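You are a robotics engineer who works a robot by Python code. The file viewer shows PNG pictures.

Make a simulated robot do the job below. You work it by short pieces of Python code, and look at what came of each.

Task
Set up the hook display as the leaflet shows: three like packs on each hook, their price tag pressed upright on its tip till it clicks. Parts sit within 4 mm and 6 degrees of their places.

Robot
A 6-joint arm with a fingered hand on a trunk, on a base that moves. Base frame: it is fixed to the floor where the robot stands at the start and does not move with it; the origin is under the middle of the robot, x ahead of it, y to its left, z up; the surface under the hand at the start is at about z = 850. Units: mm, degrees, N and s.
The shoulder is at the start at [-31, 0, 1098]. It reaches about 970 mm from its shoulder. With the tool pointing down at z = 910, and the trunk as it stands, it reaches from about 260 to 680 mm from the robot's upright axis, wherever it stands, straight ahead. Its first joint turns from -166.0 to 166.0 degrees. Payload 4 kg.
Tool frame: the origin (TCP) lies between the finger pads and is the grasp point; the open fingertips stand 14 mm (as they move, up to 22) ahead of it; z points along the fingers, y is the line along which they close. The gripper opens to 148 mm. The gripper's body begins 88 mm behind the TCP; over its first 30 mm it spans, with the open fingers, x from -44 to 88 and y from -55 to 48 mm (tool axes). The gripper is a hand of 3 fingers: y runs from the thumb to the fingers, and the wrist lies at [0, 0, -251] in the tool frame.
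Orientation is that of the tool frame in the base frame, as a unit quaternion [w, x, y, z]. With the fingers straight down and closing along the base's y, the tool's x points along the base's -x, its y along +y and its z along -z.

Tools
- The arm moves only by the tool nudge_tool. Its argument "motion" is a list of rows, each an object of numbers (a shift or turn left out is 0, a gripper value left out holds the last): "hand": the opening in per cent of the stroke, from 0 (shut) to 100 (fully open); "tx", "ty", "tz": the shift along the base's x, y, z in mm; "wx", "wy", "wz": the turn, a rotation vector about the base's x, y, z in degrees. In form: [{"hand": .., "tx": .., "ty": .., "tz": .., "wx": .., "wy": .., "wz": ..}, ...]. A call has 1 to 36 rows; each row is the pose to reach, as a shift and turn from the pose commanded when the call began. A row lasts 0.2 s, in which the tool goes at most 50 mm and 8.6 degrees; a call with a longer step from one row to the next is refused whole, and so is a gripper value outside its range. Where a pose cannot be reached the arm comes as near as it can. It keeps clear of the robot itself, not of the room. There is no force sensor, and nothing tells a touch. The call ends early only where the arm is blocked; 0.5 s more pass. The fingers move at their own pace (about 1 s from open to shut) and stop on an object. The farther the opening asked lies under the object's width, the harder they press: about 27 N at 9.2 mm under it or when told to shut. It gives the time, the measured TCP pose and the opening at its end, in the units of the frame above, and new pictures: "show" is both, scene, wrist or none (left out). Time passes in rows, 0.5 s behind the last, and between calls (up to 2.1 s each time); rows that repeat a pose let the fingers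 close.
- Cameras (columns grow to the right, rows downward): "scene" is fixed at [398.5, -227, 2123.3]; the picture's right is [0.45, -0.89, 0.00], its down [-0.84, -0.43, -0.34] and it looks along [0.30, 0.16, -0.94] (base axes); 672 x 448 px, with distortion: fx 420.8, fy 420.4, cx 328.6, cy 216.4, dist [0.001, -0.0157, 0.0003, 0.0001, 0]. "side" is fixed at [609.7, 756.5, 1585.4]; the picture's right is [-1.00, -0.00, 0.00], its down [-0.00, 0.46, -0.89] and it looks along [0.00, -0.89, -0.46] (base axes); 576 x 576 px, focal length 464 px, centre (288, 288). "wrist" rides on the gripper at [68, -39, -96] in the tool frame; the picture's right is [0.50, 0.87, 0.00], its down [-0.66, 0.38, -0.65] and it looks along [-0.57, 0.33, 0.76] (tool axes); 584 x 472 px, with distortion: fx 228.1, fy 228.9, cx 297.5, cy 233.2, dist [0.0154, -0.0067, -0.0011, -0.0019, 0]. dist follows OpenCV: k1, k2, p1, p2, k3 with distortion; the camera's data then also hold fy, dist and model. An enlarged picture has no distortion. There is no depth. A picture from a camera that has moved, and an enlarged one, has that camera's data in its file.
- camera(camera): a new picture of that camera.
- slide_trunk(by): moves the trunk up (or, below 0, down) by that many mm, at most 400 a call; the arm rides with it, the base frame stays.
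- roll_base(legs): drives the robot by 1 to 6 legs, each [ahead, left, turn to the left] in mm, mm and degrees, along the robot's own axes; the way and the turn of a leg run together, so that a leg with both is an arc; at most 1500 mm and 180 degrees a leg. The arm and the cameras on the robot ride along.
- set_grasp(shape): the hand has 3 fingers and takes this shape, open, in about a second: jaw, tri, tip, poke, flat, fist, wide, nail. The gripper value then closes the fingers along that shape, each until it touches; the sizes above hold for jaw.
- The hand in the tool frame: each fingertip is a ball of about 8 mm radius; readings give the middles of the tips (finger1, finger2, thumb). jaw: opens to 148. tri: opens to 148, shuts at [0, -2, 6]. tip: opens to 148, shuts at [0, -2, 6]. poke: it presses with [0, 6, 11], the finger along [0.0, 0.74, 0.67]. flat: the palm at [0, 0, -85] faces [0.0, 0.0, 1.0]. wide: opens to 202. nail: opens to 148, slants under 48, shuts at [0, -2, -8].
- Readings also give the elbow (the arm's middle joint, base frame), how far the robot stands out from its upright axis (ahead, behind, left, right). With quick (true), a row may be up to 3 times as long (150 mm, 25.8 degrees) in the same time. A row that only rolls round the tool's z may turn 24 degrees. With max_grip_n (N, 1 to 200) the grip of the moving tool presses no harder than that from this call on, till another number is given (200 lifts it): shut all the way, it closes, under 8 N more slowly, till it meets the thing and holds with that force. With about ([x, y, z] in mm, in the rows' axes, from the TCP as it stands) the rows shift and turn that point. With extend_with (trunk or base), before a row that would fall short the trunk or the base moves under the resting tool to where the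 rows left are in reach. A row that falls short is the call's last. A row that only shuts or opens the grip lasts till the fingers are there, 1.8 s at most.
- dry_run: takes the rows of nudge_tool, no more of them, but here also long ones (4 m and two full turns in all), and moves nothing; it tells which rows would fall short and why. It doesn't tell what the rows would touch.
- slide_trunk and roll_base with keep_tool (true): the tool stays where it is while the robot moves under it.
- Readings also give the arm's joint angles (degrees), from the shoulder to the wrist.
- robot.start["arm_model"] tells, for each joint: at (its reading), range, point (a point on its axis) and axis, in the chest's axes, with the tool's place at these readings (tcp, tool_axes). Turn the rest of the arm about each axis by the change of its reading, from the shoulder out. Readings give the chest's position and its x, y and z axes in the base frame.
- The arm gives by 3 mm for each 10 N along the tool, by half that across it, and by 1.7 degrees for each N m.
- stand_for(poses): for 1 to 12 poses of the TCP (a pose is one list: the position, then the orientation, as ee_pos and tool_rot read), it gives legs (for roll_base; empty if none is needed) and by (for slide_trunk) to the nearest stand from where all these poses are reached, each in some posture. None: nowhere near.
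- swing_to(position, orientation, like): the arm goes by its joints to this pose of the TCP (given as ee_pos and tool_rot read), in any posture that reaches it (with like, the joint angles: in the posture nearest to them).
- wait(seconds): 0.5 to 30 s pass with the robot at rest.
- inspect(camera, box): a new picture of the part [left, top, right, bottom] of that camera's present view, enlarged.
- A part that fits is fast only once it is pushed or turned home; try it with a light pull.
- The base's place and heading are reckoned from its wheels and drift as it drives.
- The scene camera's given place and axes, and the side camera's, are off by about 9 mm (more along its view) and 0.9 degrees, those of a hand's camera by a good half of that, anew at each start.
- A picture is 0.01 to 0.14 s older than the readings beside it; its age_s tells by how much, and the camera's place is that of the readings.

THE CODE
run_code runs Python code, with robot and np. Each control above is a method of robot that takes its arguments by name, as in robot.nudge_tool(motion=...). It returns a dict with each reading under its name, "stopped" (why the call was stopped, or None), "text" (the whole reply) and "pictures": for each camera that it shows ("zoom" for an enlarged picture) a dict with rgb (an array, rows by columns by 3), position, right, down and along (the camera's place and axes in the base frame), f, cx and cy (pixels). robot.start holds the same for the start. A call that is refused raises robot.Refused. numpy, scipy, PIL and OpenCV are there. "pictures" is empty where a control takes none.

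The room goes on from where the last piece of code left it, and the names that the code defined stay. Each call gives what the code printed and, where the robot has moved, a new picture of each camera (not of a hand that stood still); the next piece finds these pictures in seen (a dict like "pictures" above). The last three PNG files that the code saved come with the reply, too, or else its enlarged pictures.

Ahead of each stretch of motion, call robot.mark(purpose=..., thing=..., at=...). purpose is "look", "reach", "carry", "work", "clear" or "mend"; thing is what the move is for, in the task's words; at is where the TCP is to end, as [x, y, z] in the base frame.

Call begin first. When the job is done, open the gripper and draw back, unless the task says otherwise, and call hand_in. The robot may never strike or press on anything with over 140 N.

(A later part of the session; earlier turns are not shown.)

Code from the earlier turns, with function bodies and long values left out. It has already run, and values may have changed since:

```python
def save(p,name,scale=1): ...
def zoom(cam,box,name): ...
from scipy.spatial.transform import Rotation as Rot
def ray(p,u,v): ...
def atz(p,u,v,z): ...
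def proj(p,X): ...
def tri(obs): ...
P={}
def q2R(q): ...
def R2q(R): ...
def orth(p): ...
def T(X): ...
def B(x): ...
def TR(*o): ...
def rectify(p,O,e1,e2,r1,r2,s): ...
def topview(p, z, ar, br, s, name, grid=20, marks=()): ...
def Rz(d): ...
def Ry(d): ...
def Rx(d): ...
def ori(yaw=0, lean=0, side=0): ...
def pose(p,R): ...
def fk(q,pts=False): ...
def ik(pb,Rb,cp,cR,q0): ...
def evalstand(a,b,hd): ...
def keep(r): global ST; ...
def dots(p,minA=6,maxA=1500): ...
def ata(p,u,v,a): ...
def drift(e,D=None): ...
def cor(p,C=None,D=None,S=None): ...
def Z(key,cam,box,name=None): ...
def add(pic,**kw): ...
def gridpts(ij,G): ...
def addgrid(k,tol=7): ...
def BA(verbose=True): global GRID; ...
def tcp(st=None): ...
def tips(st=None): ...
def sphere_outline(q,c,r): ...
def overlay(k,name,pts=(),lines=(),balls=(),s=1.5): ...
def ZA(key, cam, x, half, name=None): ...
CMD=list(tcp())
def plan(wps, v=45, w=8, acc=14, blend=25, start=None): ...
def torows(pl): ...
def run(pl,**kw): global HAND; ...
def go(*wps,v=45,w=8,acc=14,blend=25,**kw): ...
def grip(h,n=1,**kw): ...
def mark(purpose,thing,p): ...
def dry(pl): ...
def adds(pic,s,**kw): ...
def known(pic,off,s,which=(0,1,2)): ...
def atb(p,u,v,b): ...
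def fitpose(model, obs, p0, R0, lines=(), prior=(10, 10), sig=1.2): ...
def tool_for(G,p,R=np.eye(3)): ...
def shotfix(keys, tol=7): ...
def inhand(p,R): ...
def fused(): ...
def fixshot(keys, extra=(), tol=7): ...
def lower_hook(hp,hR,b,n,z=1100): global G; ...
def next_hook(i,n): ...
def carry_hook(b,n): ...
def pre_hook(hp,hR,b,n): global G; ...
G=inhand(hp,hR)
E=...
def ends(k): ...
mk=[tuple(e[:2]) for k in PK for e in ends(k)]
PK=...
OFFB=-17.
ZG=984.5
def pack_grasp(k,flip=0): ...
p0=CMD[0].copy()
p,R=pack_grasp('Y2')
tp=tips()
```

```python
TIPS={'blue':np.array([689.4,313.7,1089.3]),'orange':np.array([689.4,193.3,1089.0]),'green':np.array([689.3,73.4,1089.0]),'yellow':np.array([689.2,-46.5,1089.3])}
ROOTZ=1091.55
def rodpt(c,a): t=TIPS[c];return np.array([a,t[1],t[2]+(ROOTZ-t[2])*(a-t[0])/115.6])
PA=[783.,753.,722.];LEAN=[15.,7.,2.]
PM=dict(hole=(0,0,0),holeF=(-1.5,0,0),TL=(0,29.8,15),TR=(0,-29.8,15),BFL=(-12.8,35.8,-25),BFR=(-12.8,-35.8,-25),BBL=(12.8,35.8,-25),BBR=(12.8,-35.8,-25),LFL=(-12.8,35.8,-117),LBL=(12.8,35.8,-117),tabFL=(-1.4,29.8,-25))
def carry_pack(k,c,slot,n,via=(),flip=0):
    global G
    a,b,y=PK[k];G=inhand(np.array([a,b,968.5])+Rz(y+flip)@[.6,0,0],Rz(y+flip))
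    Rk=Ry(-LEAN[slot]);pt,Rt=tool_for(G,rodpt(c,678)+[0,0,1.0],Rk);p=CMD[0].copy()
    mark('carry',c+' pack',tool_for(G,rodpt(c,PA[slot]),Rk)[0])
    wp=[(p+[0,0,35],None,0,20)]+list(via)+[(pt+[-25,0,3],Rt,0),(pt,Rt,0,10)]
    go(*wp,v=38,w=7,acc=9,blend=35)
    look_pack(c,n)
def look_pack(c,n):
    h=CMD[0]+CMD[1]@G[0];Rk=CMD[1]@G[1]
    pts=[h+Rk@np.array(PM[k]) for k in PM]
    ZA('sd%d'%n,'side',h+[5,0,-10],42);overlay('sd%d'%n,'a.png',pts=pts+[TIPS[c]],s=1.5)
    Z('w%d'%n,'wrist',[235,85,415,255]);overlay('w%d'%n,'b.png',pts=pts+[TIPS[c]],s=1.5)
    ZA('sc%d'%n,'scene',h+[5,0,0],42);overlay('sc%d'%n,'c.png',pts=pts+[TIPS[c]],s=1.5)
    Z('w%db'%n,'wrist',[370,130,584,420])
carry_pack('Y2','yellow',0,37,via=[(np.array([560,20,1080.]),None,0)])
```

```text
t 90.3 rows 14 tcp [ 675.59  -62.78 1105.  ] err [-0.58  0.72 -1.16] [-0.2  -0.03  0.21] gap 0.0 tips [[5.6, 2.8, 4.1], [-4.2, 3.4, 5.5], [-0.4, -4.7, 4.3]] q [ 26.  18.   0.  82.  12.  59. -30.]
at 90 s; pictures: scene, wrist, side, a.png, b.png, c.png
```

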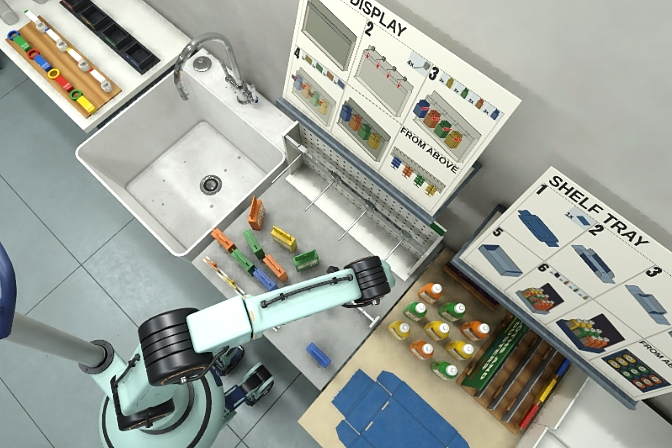

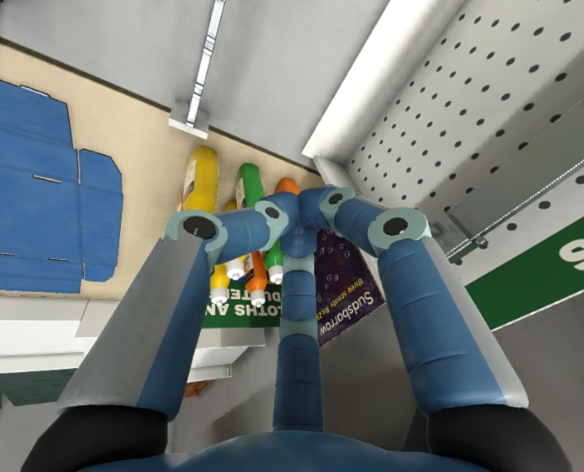

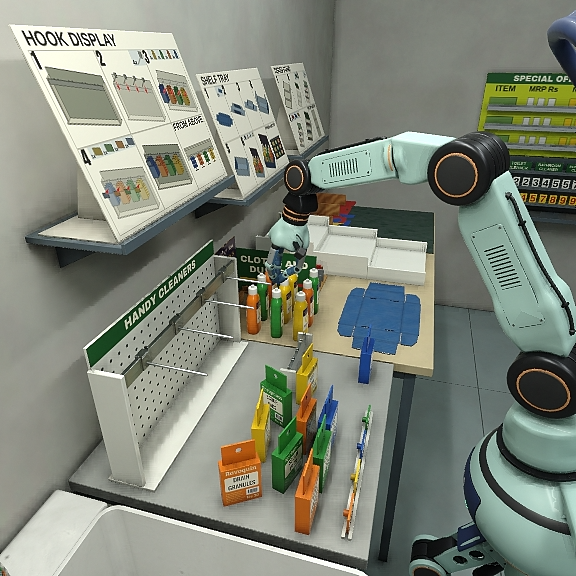

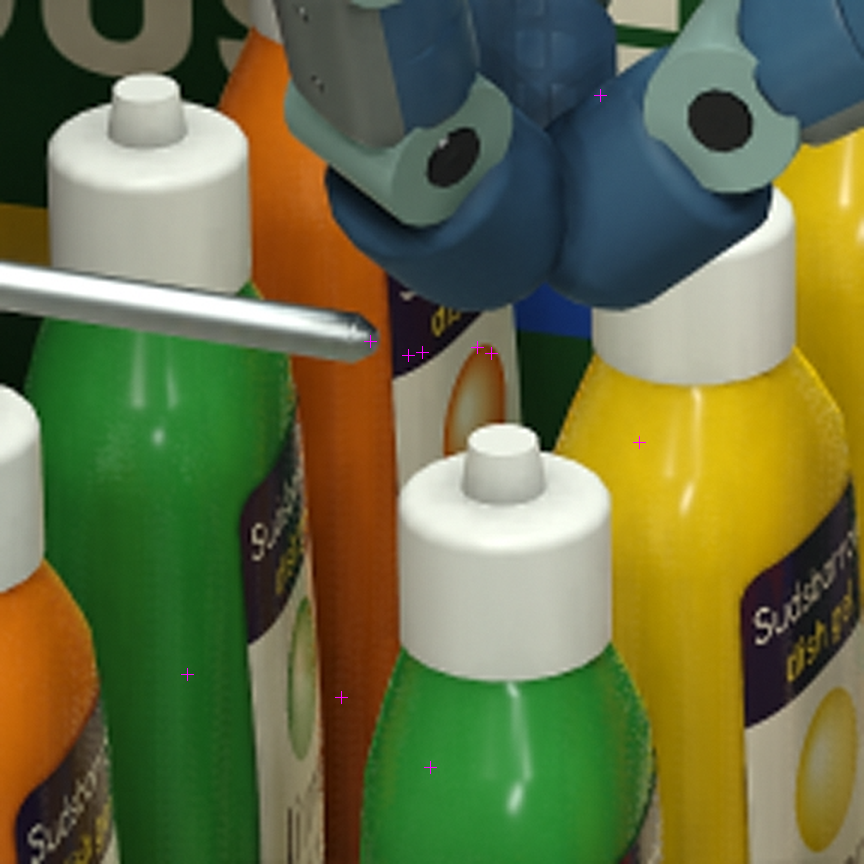

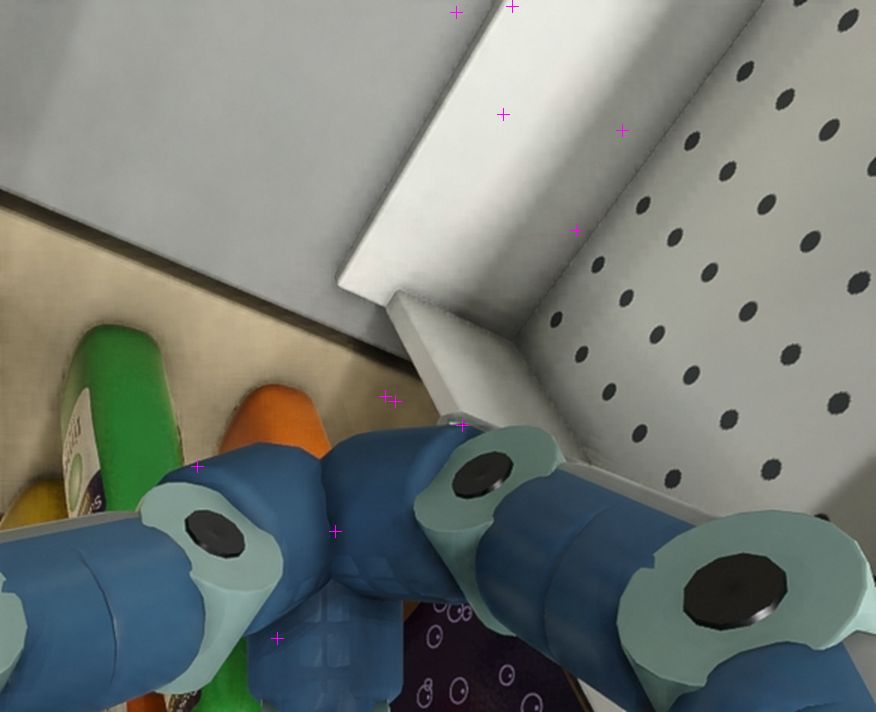

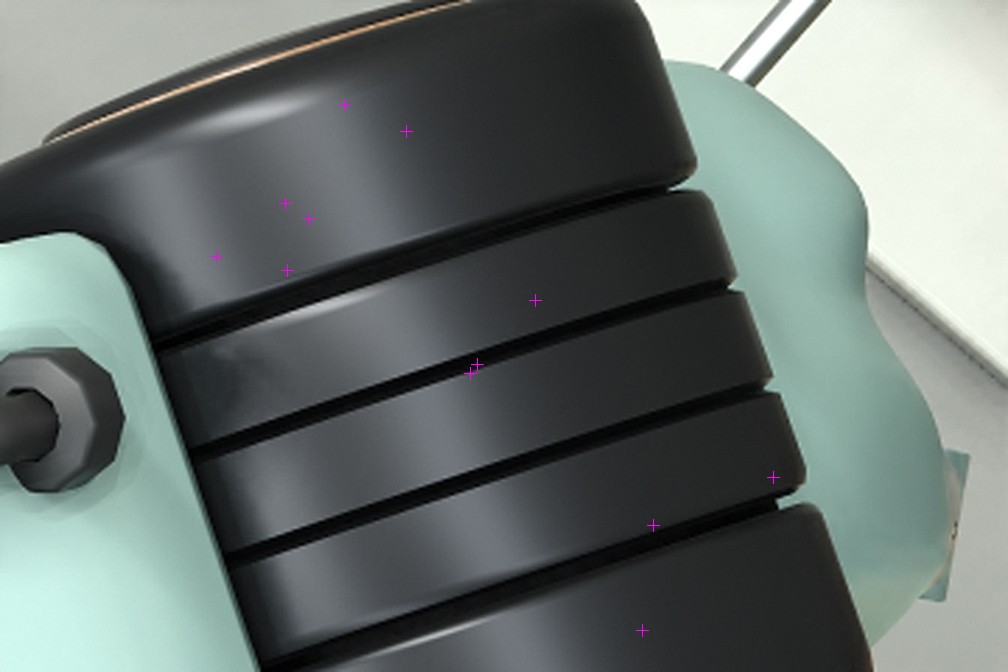

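```python
Z('sd38','side',[255,335,345,425],'a.png');Z('sc38','scene',[275,250,365,330],'b.png')
Z('sd38b','side',[200,330,400,560]);overlay('sd38b','c.png',pts=[np.array([a,b,983])+Rz(y)@[0,s*30,0] for a,b,y in PK.values() for s in (1,-1)]);None
```

```text
at 90 s; pictures: a.png, b.png, c.png
```

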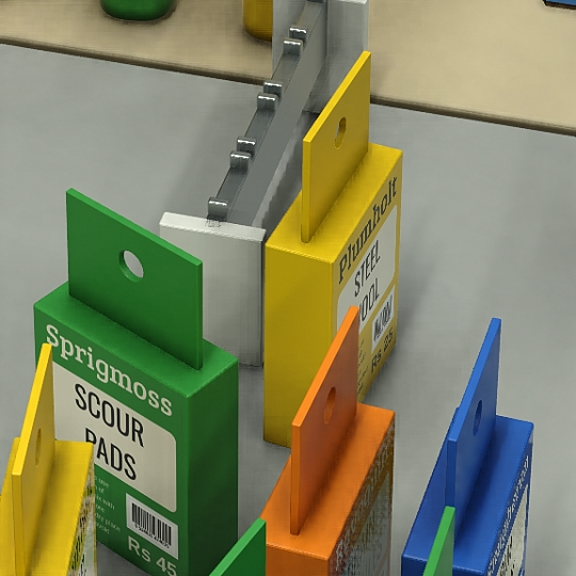

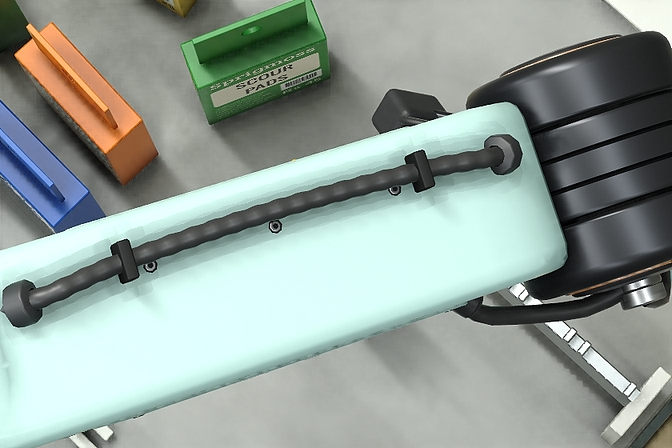

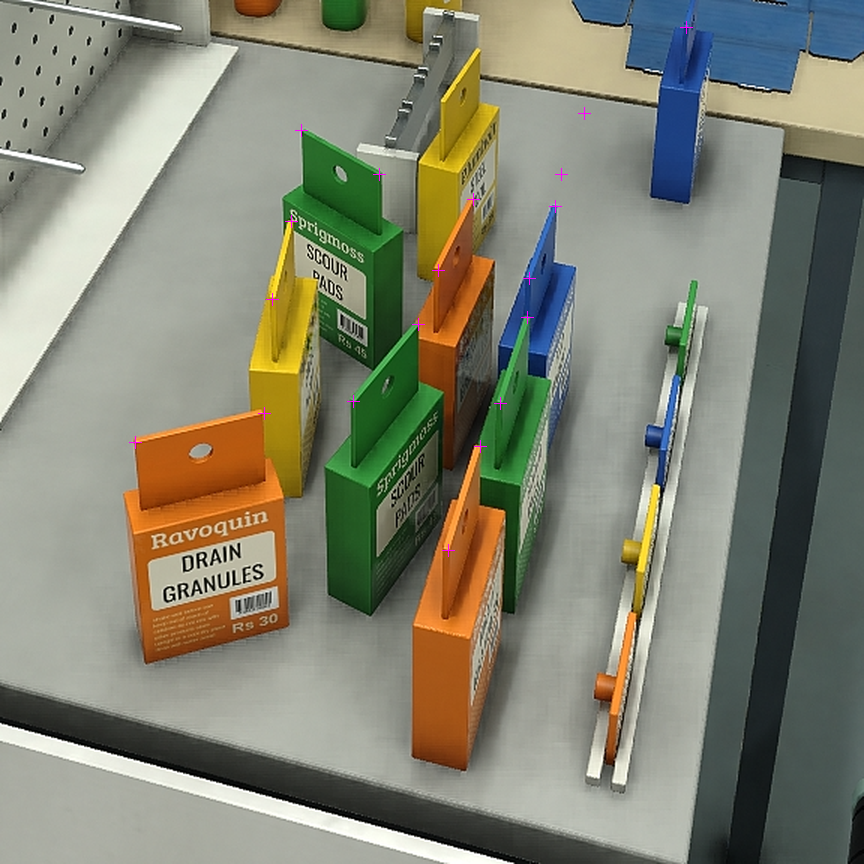

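```python
x1,x2=[T(atz(cor(P['sd38']),u+.5,v+.5,983)) for u,v in ((307,141),(367,53))];d=x1-x2;print(x1,x2,np.linalg.norm(d))
c=(x1+x2)/2;PK['Y2']=(c[0],c[1],np.degrees(np.arctan2(-d[0],d[1])));print(PK['Y2'])
OFFB=-17.5;ZG=978.5
p,R=pack_grasp('Y2')
mark('mend','yellow pack',p)
go((p+[25,-25,75],R,20),(p+[0,0,35],R,20),blend=25)
fused()
def tabmarks(k):
    a,b,y=PK[k];return [np.array([a,b,968])+Rz(y)@np.array(PM[j],float) for j in ('TL','TR','holeF')]
Z('w39','wrist',[190,80,410,260]);overlay('w39','b.png',pts=tabmarks('Y2'));None
```

```text
[578.35  74.31 983.  ] [570.67  16.21 983.  ] 58.60055437073892
(np.float64(574.510159820803), np.float64(45.26022381423704), np.float64(-7.526186041835817))
t 92.1 rows 7 tcp [ 575.73   28.07 1008.8 ] err [ 0.54  0.55 -4.7 ] [-0.09  0.08  0.57] gap 29.8 tips [[19.6, 10.9, 6.4], [-20.0, 11.5, 5.3], [0.2, -23.4, 6.9]] q [ 17.  13.   0. 104.   3.  54. -11.]
read-CMD [ 0.54  0.55 -4.7 ] cam-CMD [ 1.15 -0.07 -2.53]
at 92 s; pictures: scene, wrist, side, b.png
```

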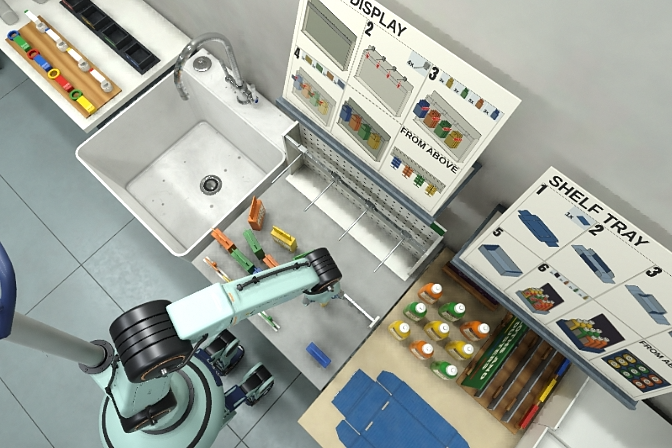

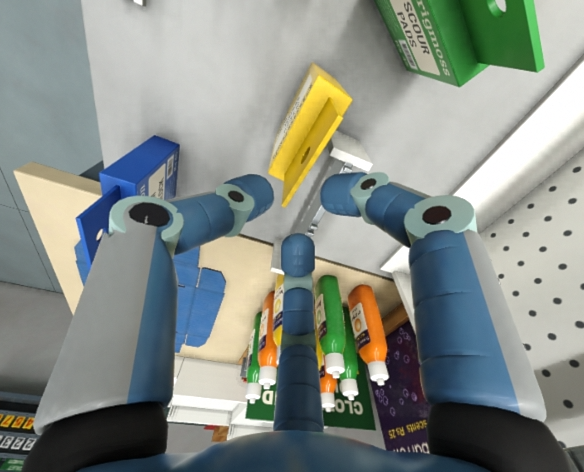

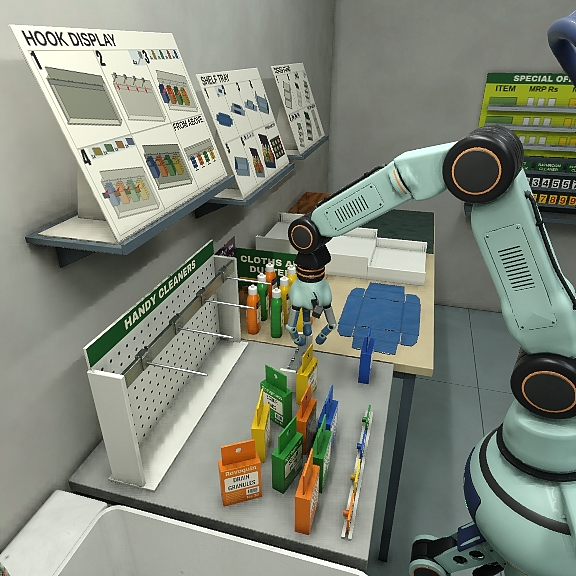

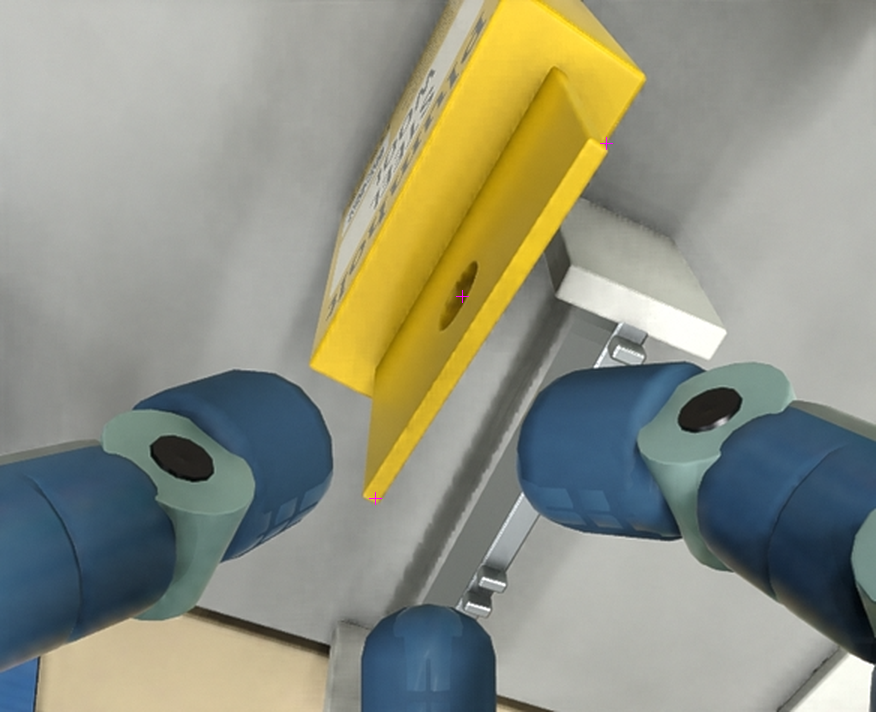

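```python
go((p+[0,0,8],R,20,14),(p,R,20,4))
fused()
grip(0,n=3,max_grip_n=20)
Z('w40','wrist',[190,110,410,290],'c.png')
mark('carry','yellow pack',[781,-64,1103])
go((p+[0,0,20],R,0),v=8)
Z('w41','wrist',[190,110,410,290],'b.png')
ZA('sd41','side',CMD[0]+[0,15,-30],75,'a.png');None
```

```text
t 93.6 rows 5 tcp [574.13  28.25 978.1 ] err [-1.07  0.73 -0.4 ] [-0.1   0.24  0.57] gap 29.8 tips [[19.6, 10.9, 6.4], [-20.0, 11.5, 5.3], [0.2, -23.4, 6.9]] q [ 16.  16.   0. 106.   3.  50. -11.]
read-CMD [-1.07  0.73 -0.4 ] cam-CMD [ 1.09 -0.86  0.4 ]
t 95.5 rows 3 tcp [574.22  28.27 978.  ] err [-0.97  0.76 -0.5 ] [-0.1   0.24  0.57] gap 4.4 tips [[5.1, 4.1, 4.1], [-5.8, 4.3, 4.2], [-0.1, -9.5, 4.8]] q [ 16.  16.   0. 106.   3.  50. -11.]
t 96.6 rows 3 tcp [575.12  29.15 998.3 ] err [-0.07  1.63 -0.2 ] [-0.1   0.24  0.57] gap 4.3 tips [[5.1, 4.1, 4.1], [-5.8, 4.3, 4.2], [-0.1, -9.5, 4.8]] q [ 16.  14.   0. 105.   3.  52. -11.]
at 97 s; pictures: scene, wrist, side, c.png, b.png, a.png
```

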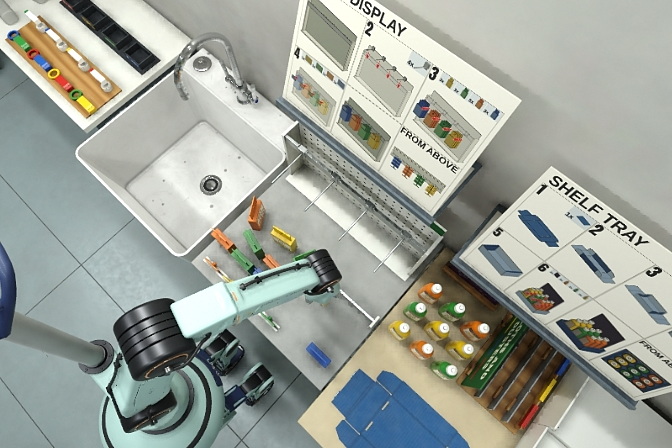

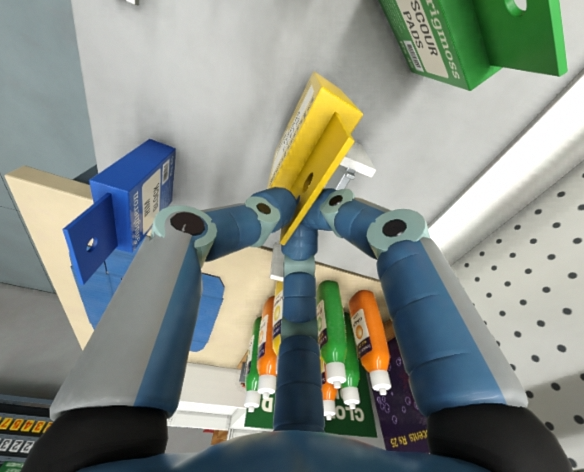

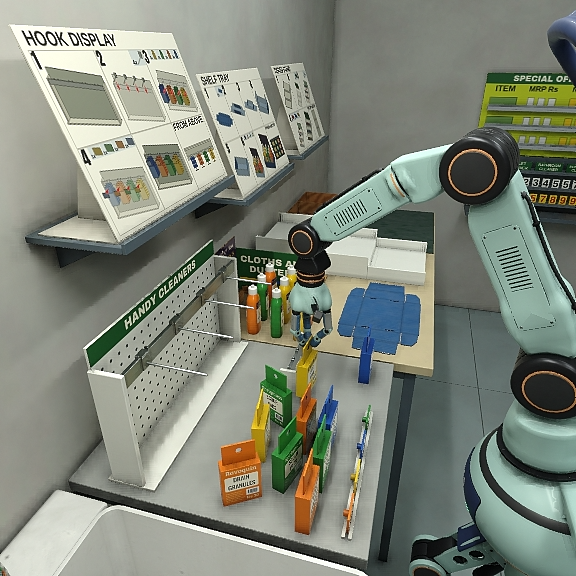

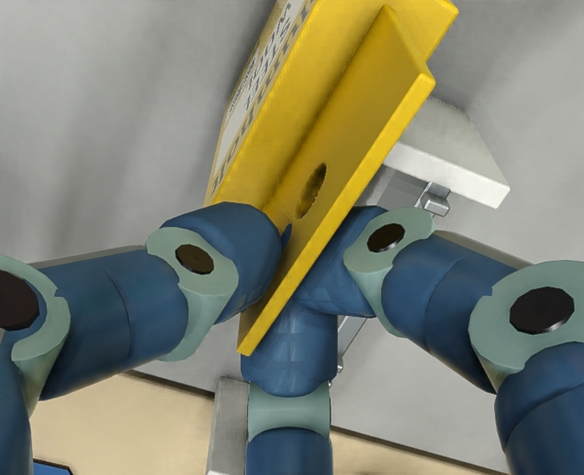

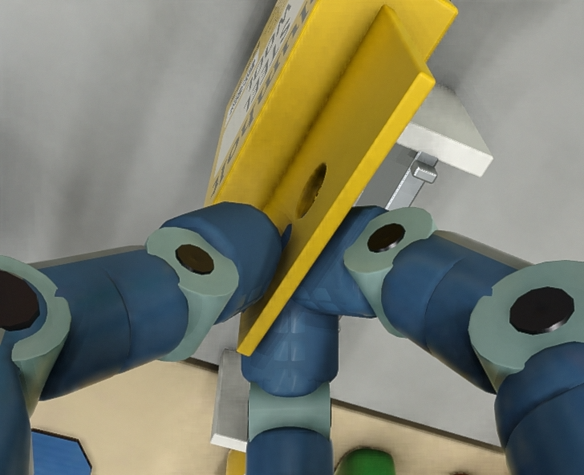

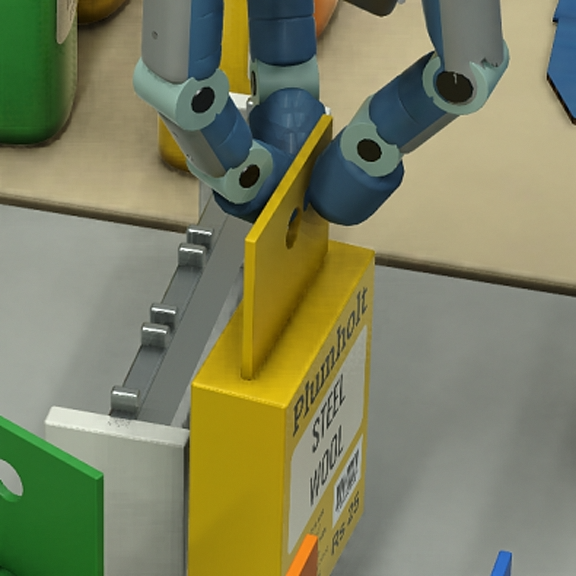

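```python
obs=dict(TL=[('w41',428,76),('sd41',251,238)],TR=[('w41',245,352),('sd41',328,116)],holeF=[('w41',312,190),('sd41',294,228)],BBL=[('w41',457,12),('sd41',193,384)],tabFL=[('w41',383,6),('sd41',253,377)],BFL=[('sd41',287,405)],BFR=[('sd41',374,252)])
for k,o in obs.items():
    if len(o)>1: print(k,*TR(*o))
hp,hR=fitpose(PM,obs,np.array([574.5,45.3,988]),Rz(-7.5))
G=inhand(hp,hR);print(G[0],np.degrees(Rot.from_matrix(ori(-90)@G[1]).as_rotvec()))
def carry_pack(c,slot,n,via=(),up=35):
    Rk=Ry(-LEAN[slot]);pt,Rt=tool_for(G,rodpt(c,678)+[0,0,1.0],Rk);p=CMD[0].copy()
    wp=[(p+[0,0,up],None,0,20)]+list(via)+[(pt+[-25,0,3],Rt,0),(pt+[-6,0,0],Rt,0,10),(pt,Rt,0,4)]
    go(*wp,v=35,w=6,acc=8,blend=30)
    fused();look_pack(c,n)
carry_pack('yellow',0,42,up=75)
```

```text
TL [ 576.78   75.19 1005.31] [0.62 0.62]
TR [ 571.08   16.06 1005.6 ] [0.39 0.39]
holeF [572.81  45.45 989.5 ] [0.4 0.4]
BBL [590.76  78.26 960.  ] [0.42 0.42]
tabFL [576.14  73.94 962.11] [0.4 0.4]
fit [574.53  44.64 987.78] rot [-0.81 -0.44 -5.26] rms 3.7140000173119985 sd [0.17 0.18 0.41 0.39 0.5  0.33]
[16.89 -2.9  10.72] [-0.78 -0.49  2.27]
t 99.7 rows 14 tcp [ 676.97  -64.37 1101.9 ] err [-0.56 -0.73  1.11] [-0.13  0.04  0.32] gap 4.3 tips [[5.1, 4.1, 4.1], [-5.8, 4.3, 4.2], [-0.1, -9.5, 4.8]] q [ 26.  19.   0.  81.  12.  60. -29.]
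read-CMD [-0.56 -0.73  1.11] cam-CMD [ 0.74 -1.8  -0.57]
at 100 s; pictures: scene, wrist, side, a.png, b.png, c.png
```

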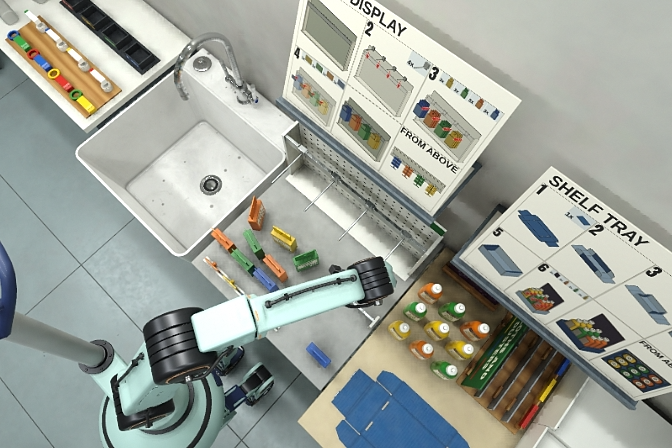

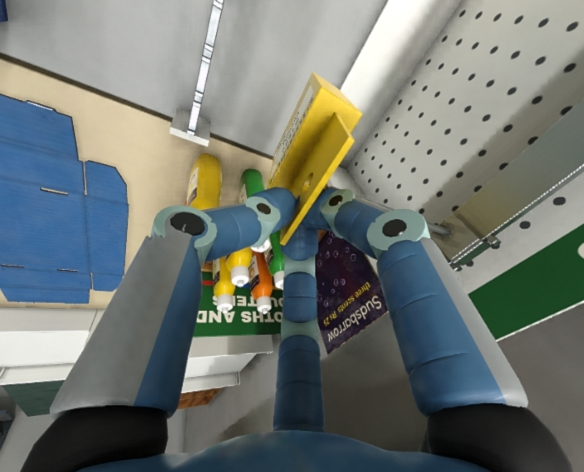

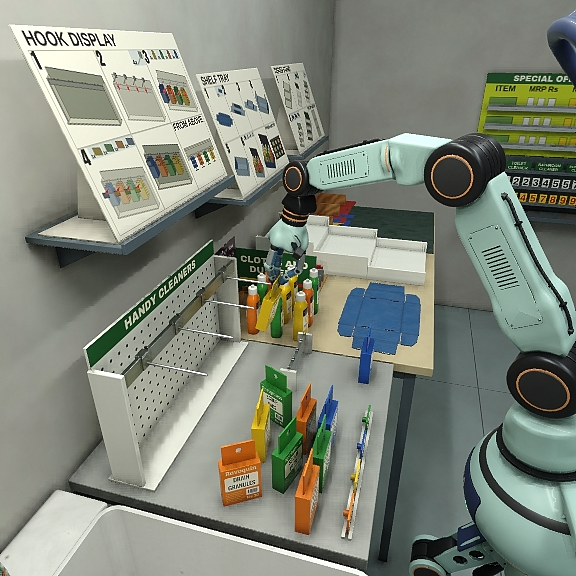

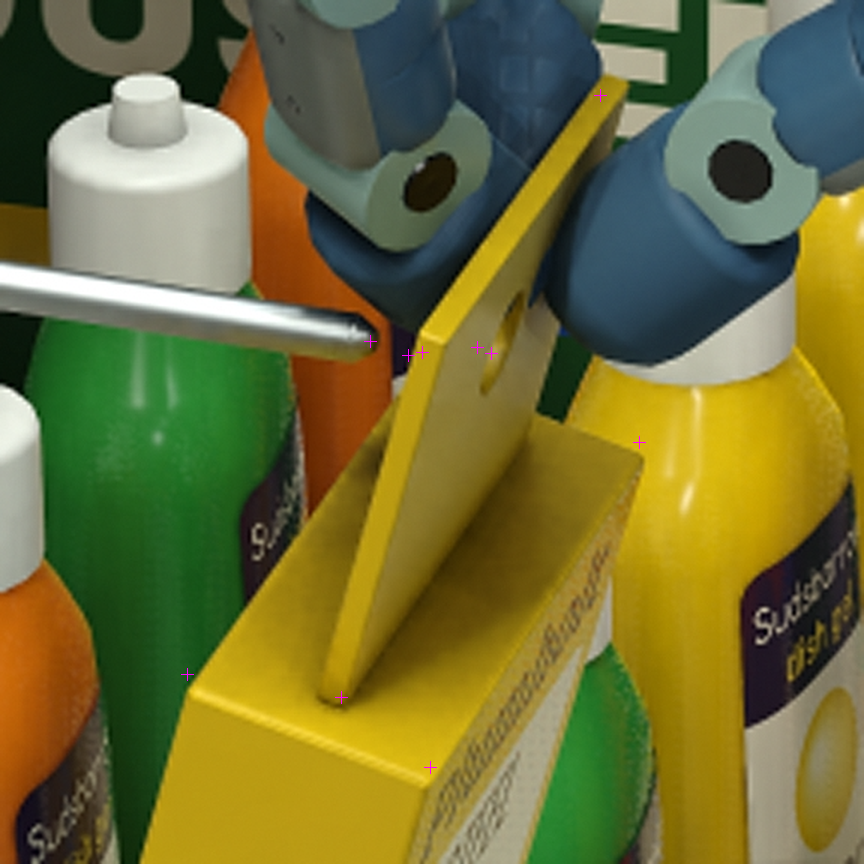

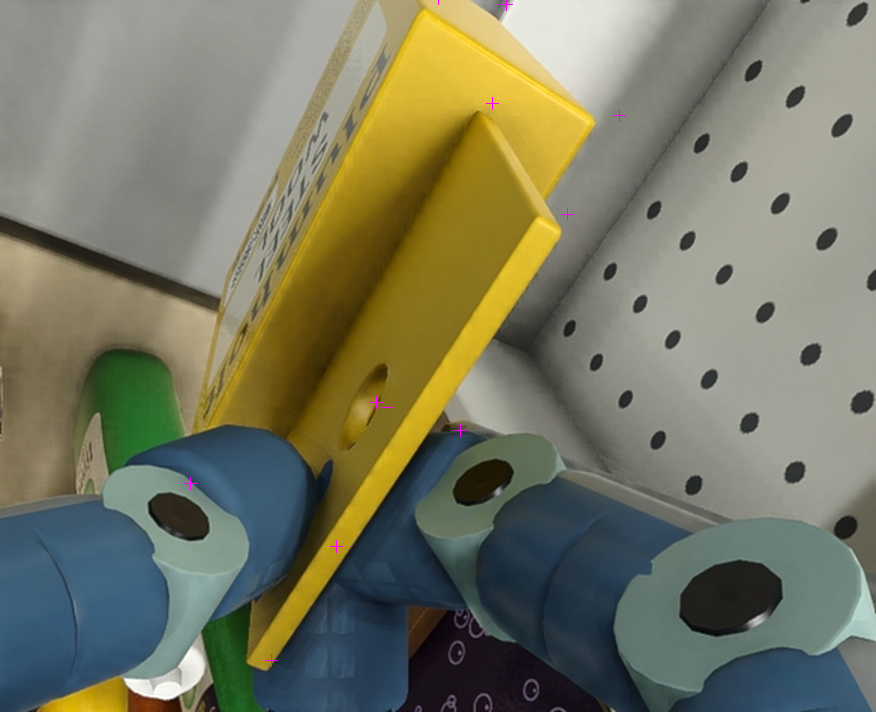

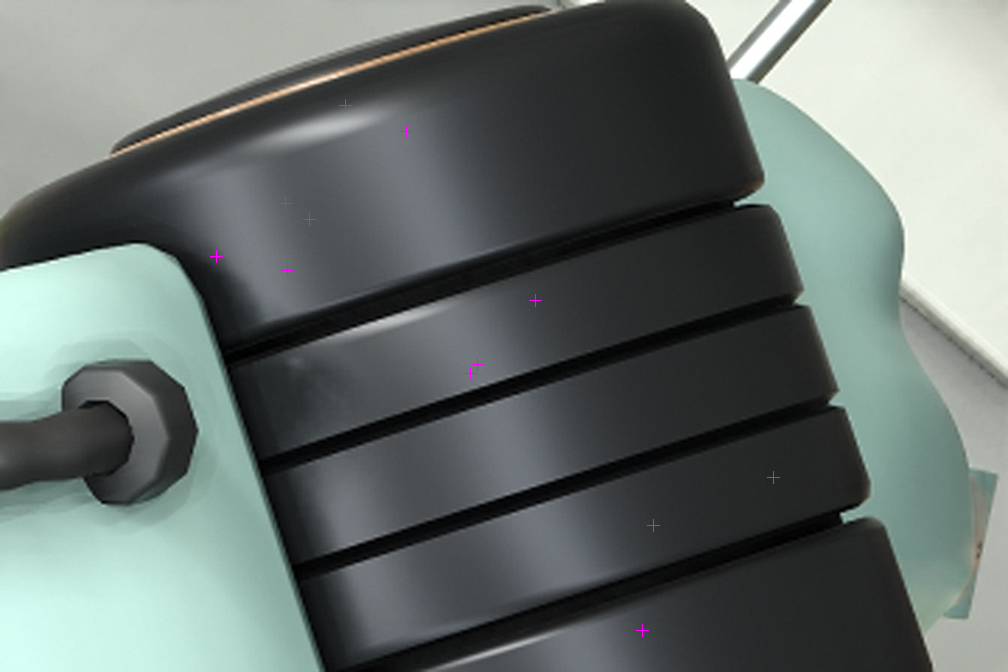

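```python
def sc(o,s=1.5): return {k:[(a,(u+.5)/s-.5,(v+.5)/s-.5) for a,u,v in L] for k,L in o.items()}
Z('w42b','wrist',[350,0,584,200]);fixshot(['w42b'])
obs=sc(dict(TL=[('sd42',432,338),('w42',551,225)],TR=[('sd42',616,80),('w42',258,666)],holeF=[('sd42',503,342),('w42',364,407)],BFL=[('sd42',428,783),('w42',424,10)],BBL=[('sd42',191,688),('w42',594,122)],BFR=[('sd42',642,458)],tabFL=[('sd42',345,703),('w42',479,112)]))
W={}
for k,o in obs.items():
    if len(o)>1: W[k],e=TR(*o);print(k,W[k],e,(W[k]-0)@Ry(-15))
PM.update(TL=(0,29.6,15.6),TR=(0,-29.6,15.6),BFL=(-12.7,35.7,-28.3),BFR=(-12.7,-35.7,-28.3),BBL=(12.7,35.7,-28.3),BBR=(12.7,-35.7,-28.3),tabFL=(-1.4,29.8,-28.3))
hp,hR=fitpose(PM,obs,rodpt('yellow',678),Ry(-15))
print('rod',rodpt('yellow',678),'tcp',CMD[0])
```

```text
w42b 61 [-1.75 -1.68]
shot [ 0.56  0.55 -2.81 -0.11  0.03 -0.13] rms 0.39847197903268794
TL [ 673.04  -16.62 1106.28] [0.05 0.05] [936.43 -16.62 894.39]
TR [ 672.47  -76.56 1106.33] [0.02 0.02] [935.89 -76.56 894.58]
holeF [ 675.28  -46.44 1091.06] [0.04 0.04] [934.66 -46.44 879.11]
BFL [ 672.41  -11.   1060.56] [0.07 0.07] [923.99 -11.   850.39]
BBL [ 696.58  -11.32 1067.31] [0.16 0.16] [949.09 -11.32 850.65]
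tabFL [ 682.85  -16.89 1064.9 ] [0.1 0.1] [935.2  -16.89 851.87]
fit [ 676.74  -46.51 1091.47] rot [ -0.43 -15.35  -0.59] rms 1.6896003218742648 sd [0.1  0.13 0.13 0.19 0.25 0.18]
rod [ 678.    -46.5  1089.08] tcp [ 677.53  -63.64 1100.79]
at 100 s; pictures: 330_zoom.png
```

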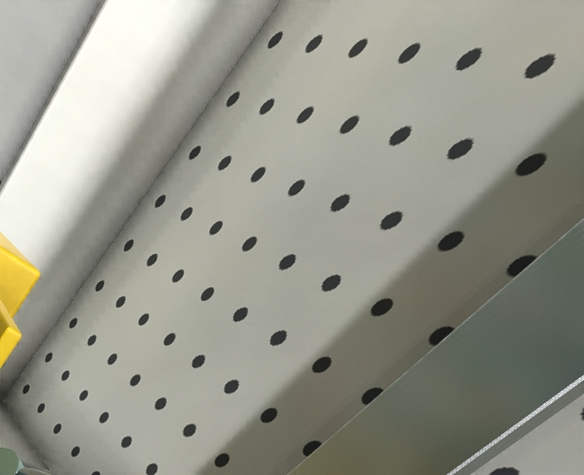

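```python
G=inhand(hp,hR);c='yellow';Rk=Ry(-15)
def at(a,dz=1.0,db=0,Rk_=None): return tool_for(G,rodpt(c,a)+[0,db,dz],Rk if Rk_ is None else Rk_)
go(at(684)+(0,5),at(700)+(0,6),at(765)+(0,14),blend=3,acc=6)
h=rodpt(c,765)
ZA('sd43','side',h+[12,0,-5],48,'a.png');Z('w43','wrist',[235,85,475,300],'b.png');Z('sc43','scene',[350,170,460,280],'c.png');None
```

```text
t 102.2 rows 11 tcp [ 764.32  -63.94 1099.2 ] err [-1.72 -0.27 -1.78] [-0.02  0.16  0.17] gap 4.3 tips [[5.1, 4.1, 4.1], [-5.8, 4.3, 4.2], [-0.1, -9.5, 4.8]] q [ 23.  34.   0.  55.  10.  70. -23.]
at 102 s; pictures: scene, wrist, side, a.png, b.png, c.png
```

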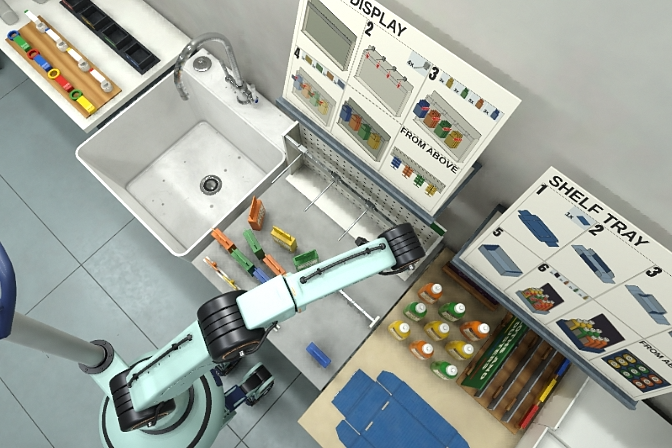

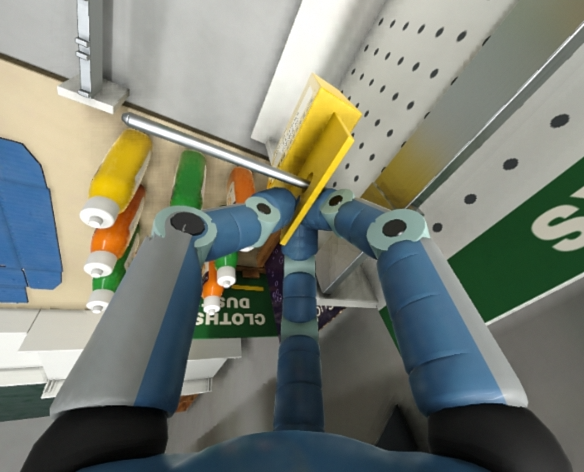

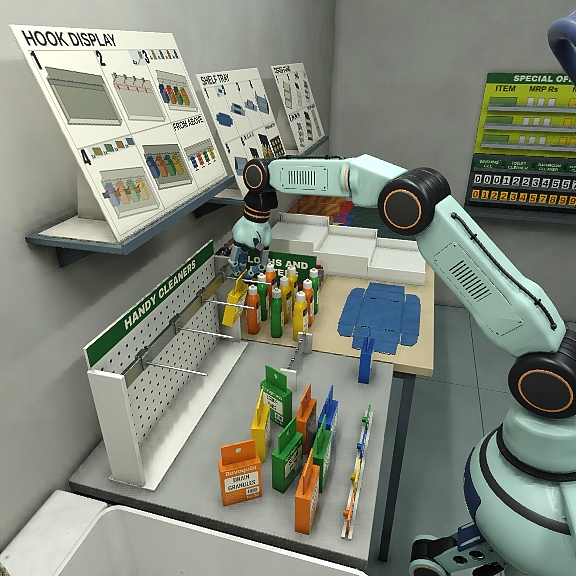

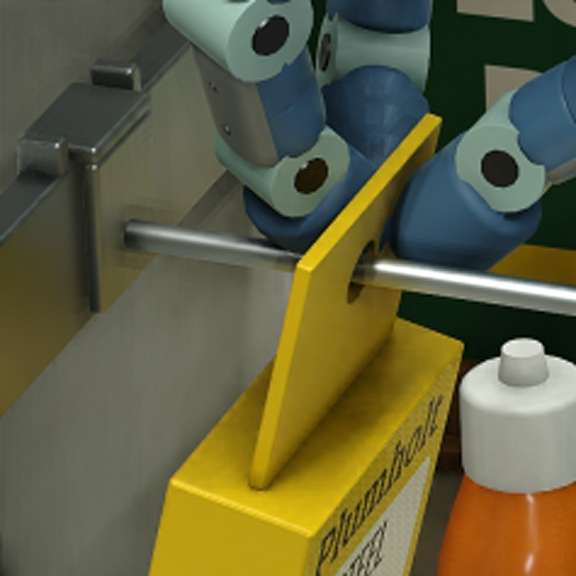

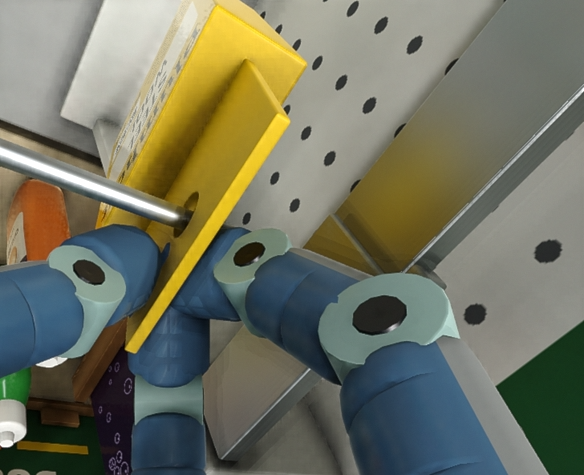

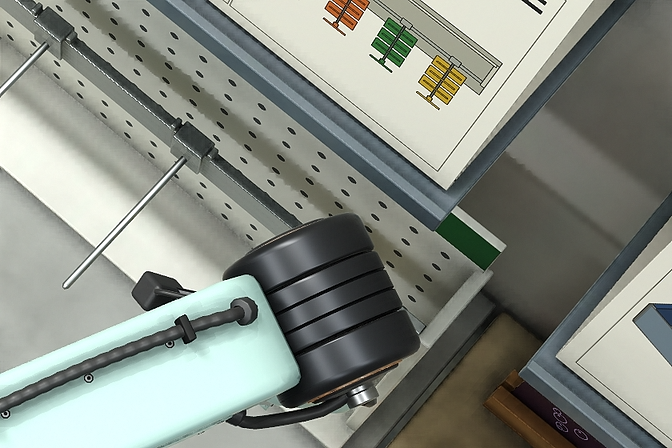

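```python
Z('w43b','wrist',[350,0,584,200]);fixshot(['w43b'])
obs=dict(TL=[('sd43',304,264),('w43',284,118)],TR=[('sd43',433,117),('w43',133,350)],holeF=[('sd43',361,272),('w43',186,214)],BFL=[('sd43',309,537),('w43',217,5)],BBL=[('sd43',172,482),('w43',306,64)],BFR=[('sd43',462,343)],tabFL=[('sd43',266,487),('w43',246,60)])
hp,hR=fitpose(PM,obs,rodpt('yellow',765),Ry(-15));print(rodpt(c,765))
print('f1 distal joint',TR(('sd43',311,175),('w43',249,253)),'knuckle',TR(('sd43',270,35),('w43',380,314)))
print('tips',tips())
print('outer edge',atb(P['sd43'],244,205,-50),atb(P['sd43'],244,205,-55),atb(P['sd43'],217,150,-42),atb(P['sd43'],217,150,-46))
```

```text
w43b 27 [-2.91  0.08]
shot [ 0.61 -0.66 -1.98 -0.22 -0.03 -0.07] rms 0.47441031019746654
fit [ 764.99  -45.98 1091.03] rot [ -0.26 -14.71   0.1 ] rms 2.1642388305526516 sd [0.12 0.14 0.16 0.21 0.28 0.2 ]
[ 765.    -46.5  1090.78]
f1 distal joint (array([ 768.7 ,  -39.89, 1110.54]), array([0.23, 0.23])) knuckle (array([ 768.98,  -26.52, 1141.52]), array([0.11, 0.11]))
tips [[ 769.4   -58.86 1096.36]
 [ 769.39  -69.76 1096.  ]
 [ 756.27  -63.67 1092.25]]
outer edge [ 785.41  -50.   1098.41] [ 787.56  -55.   1095.81] [ 786.18  -42.   1112.07] [ 787.91  -46.   1110.03]
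at 102 s; pictures: 336_zoom.png
```

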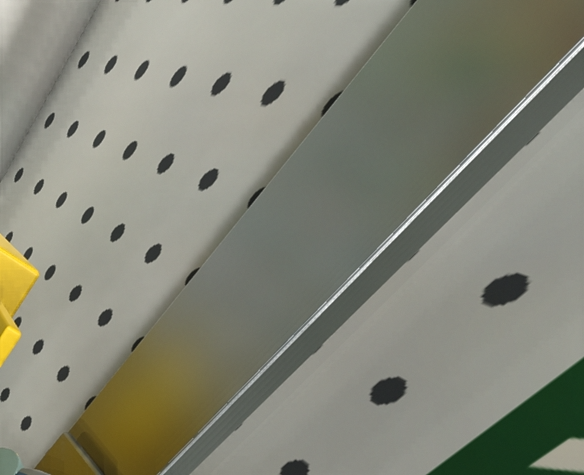

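```python
G=inhand(hp,hR)
go(at(781,.8)+(0,6),acc=4)
def release(c,up=40):
    p,R=CMD[0].copy(),CMD[1].copy()
    mark('clear',c+' pack',p+[-4,-8,up])
    run([(p+[0,-1.8,1.2],R,0.),(p+[-.3,-4.5,3],R,10.),(p+[-.6,-6,6],R,10.),(p+[-1.2,-7,13],R,10.),(p+[-2.5,-8,25],R,10.),(p+[-4,-8,up],R,12.)])
release('yellow')
h=rodpt(c,781)
ZA('sd44','side',h+[0,0,-35],80,'a.png');Z('w44','wrist',[180,60,470,290],'b.png');None
```

```text
t 103.3 rows 4 tcp [ 781.27  -63.3  1100.3 ] err [-0.72  0.95 -1.46] [-0.15  0.05  0.15] gap 4.3 tips [[5.1, 4.1, 4.1], [-5.8, 4.3, 4.2], [-0.1, -9.5, 4.8]] q [ 22.  37.   0.  49.  10.  73. -22.]
t 105.0 rows 6 tcp [ 776.87  -73.65 1140.1 ] err [-1.12 -1.4  -1.66] [-0.06 -0.02  0.16] gap 17.9 tips [[13.7, 9.0, 5.8], [-13.7, 8.4, 6.6], [0.2, -15.1, 5.4]] q [ 23.  38.   0.  41.  11.  80. -22.]
at 107 s; pictures: scene, wrist, side, a.png, b.png
```

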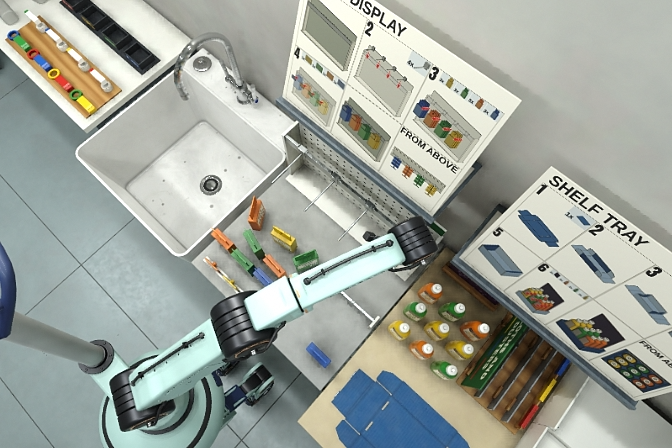

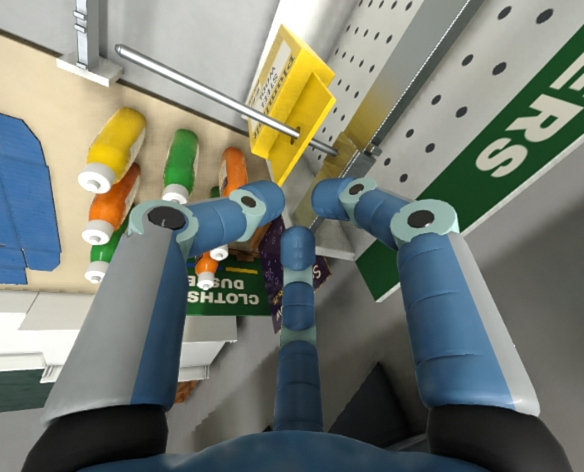

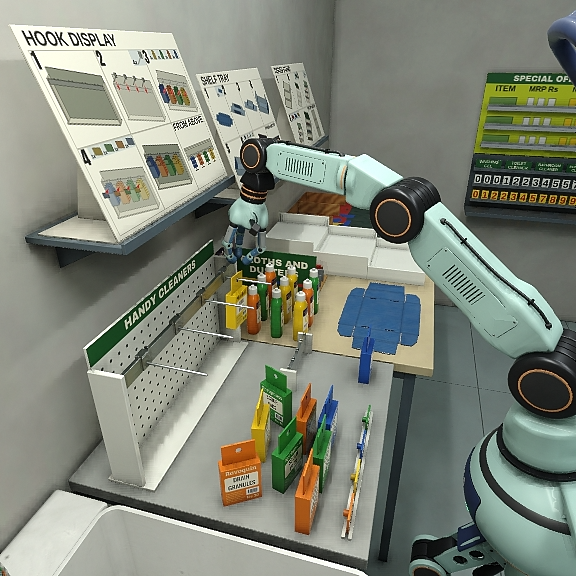

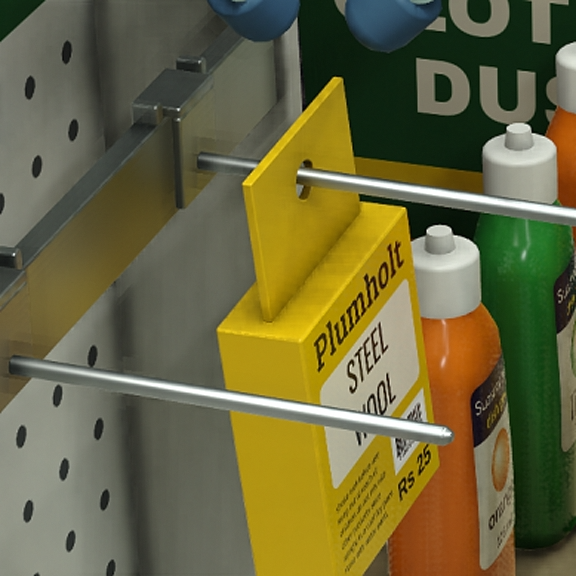

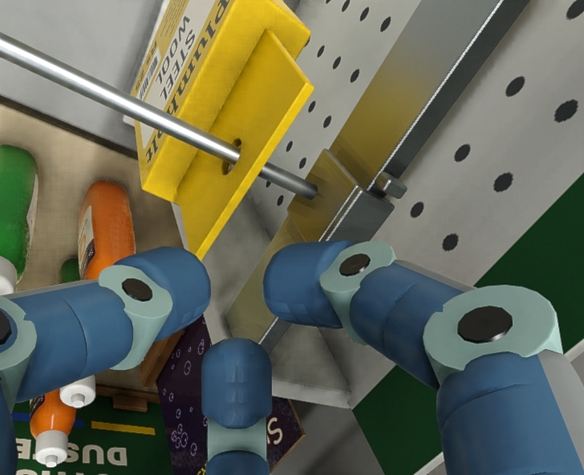

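```python
def reach_pack(k,c,n,flip=0,via=None):
    p,R=pack_grasp(k,flip);p0=CMD[0].copy()
    mark('reach',c+' pack',p)
    if via is None: via=[(np.array([min(p0[0]-30,max(p[0]+15,655)),p0[1]+(p[1]-p0[1])*.5,p0[2]]),None,18)]
    go(*via,(p+[0,0,60],R,20),(p+[0,0,30],R,20,25),(p+[0,0,7],R,20,12),(p,R,20,4),blend=30,acc=11)
    f=fused()
    a,b,y=PK[k];Z('w%d'%n,'wrist',[190,110,410,290]);overlay('w%d'%n,'b.png',pts=[np.array([a,b,967.6])+Rz(y+flip)@np.array(PM[j],float) for j in ('TL','TR','holeF')]+[np.array([a,b,967.6])+Rz(y+flip)@[0,0,0]])
    return f
def hung(c,n,a=750,half=50):
    ZA('sdh%d'%n,'side',rodpt(c,a)+[0,0,-20],half+25,'a.png');ZA('sch%d'%n,'scene',rodpt(c,a),half+10)
    b=TIPS[c][1];topview(P['sch%d'%n],1104,(680,830),(b-65,b+65),6,'c.png',grid=10,marks=[(x,b+s*30) for x in (784,753,722) for s in (1,-1)])
reach_pack('Y1','yellow',45);hung('yellow',45)
```

```text
t 110.5 rows 16 tcp [629.   214.55 976.5 ] err [-1.61  0.29 -2.  ] [ 0.1  -0.06  0.35] gap 29.6 tips [[19.3, 10.0, 6.8], [-19.8, 10.8, 5.8], [-0.3, -22.0, 6.1]] q [-7. 20.  0. 98. -1. 53. -2.]
read-CMD [-1.61  0.29 -2.  ] cam-CMD [-0.87 -0.21 -2.25]
at 110 s; pictures: scene, wrist, side, b.png, a.png, c.png
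```

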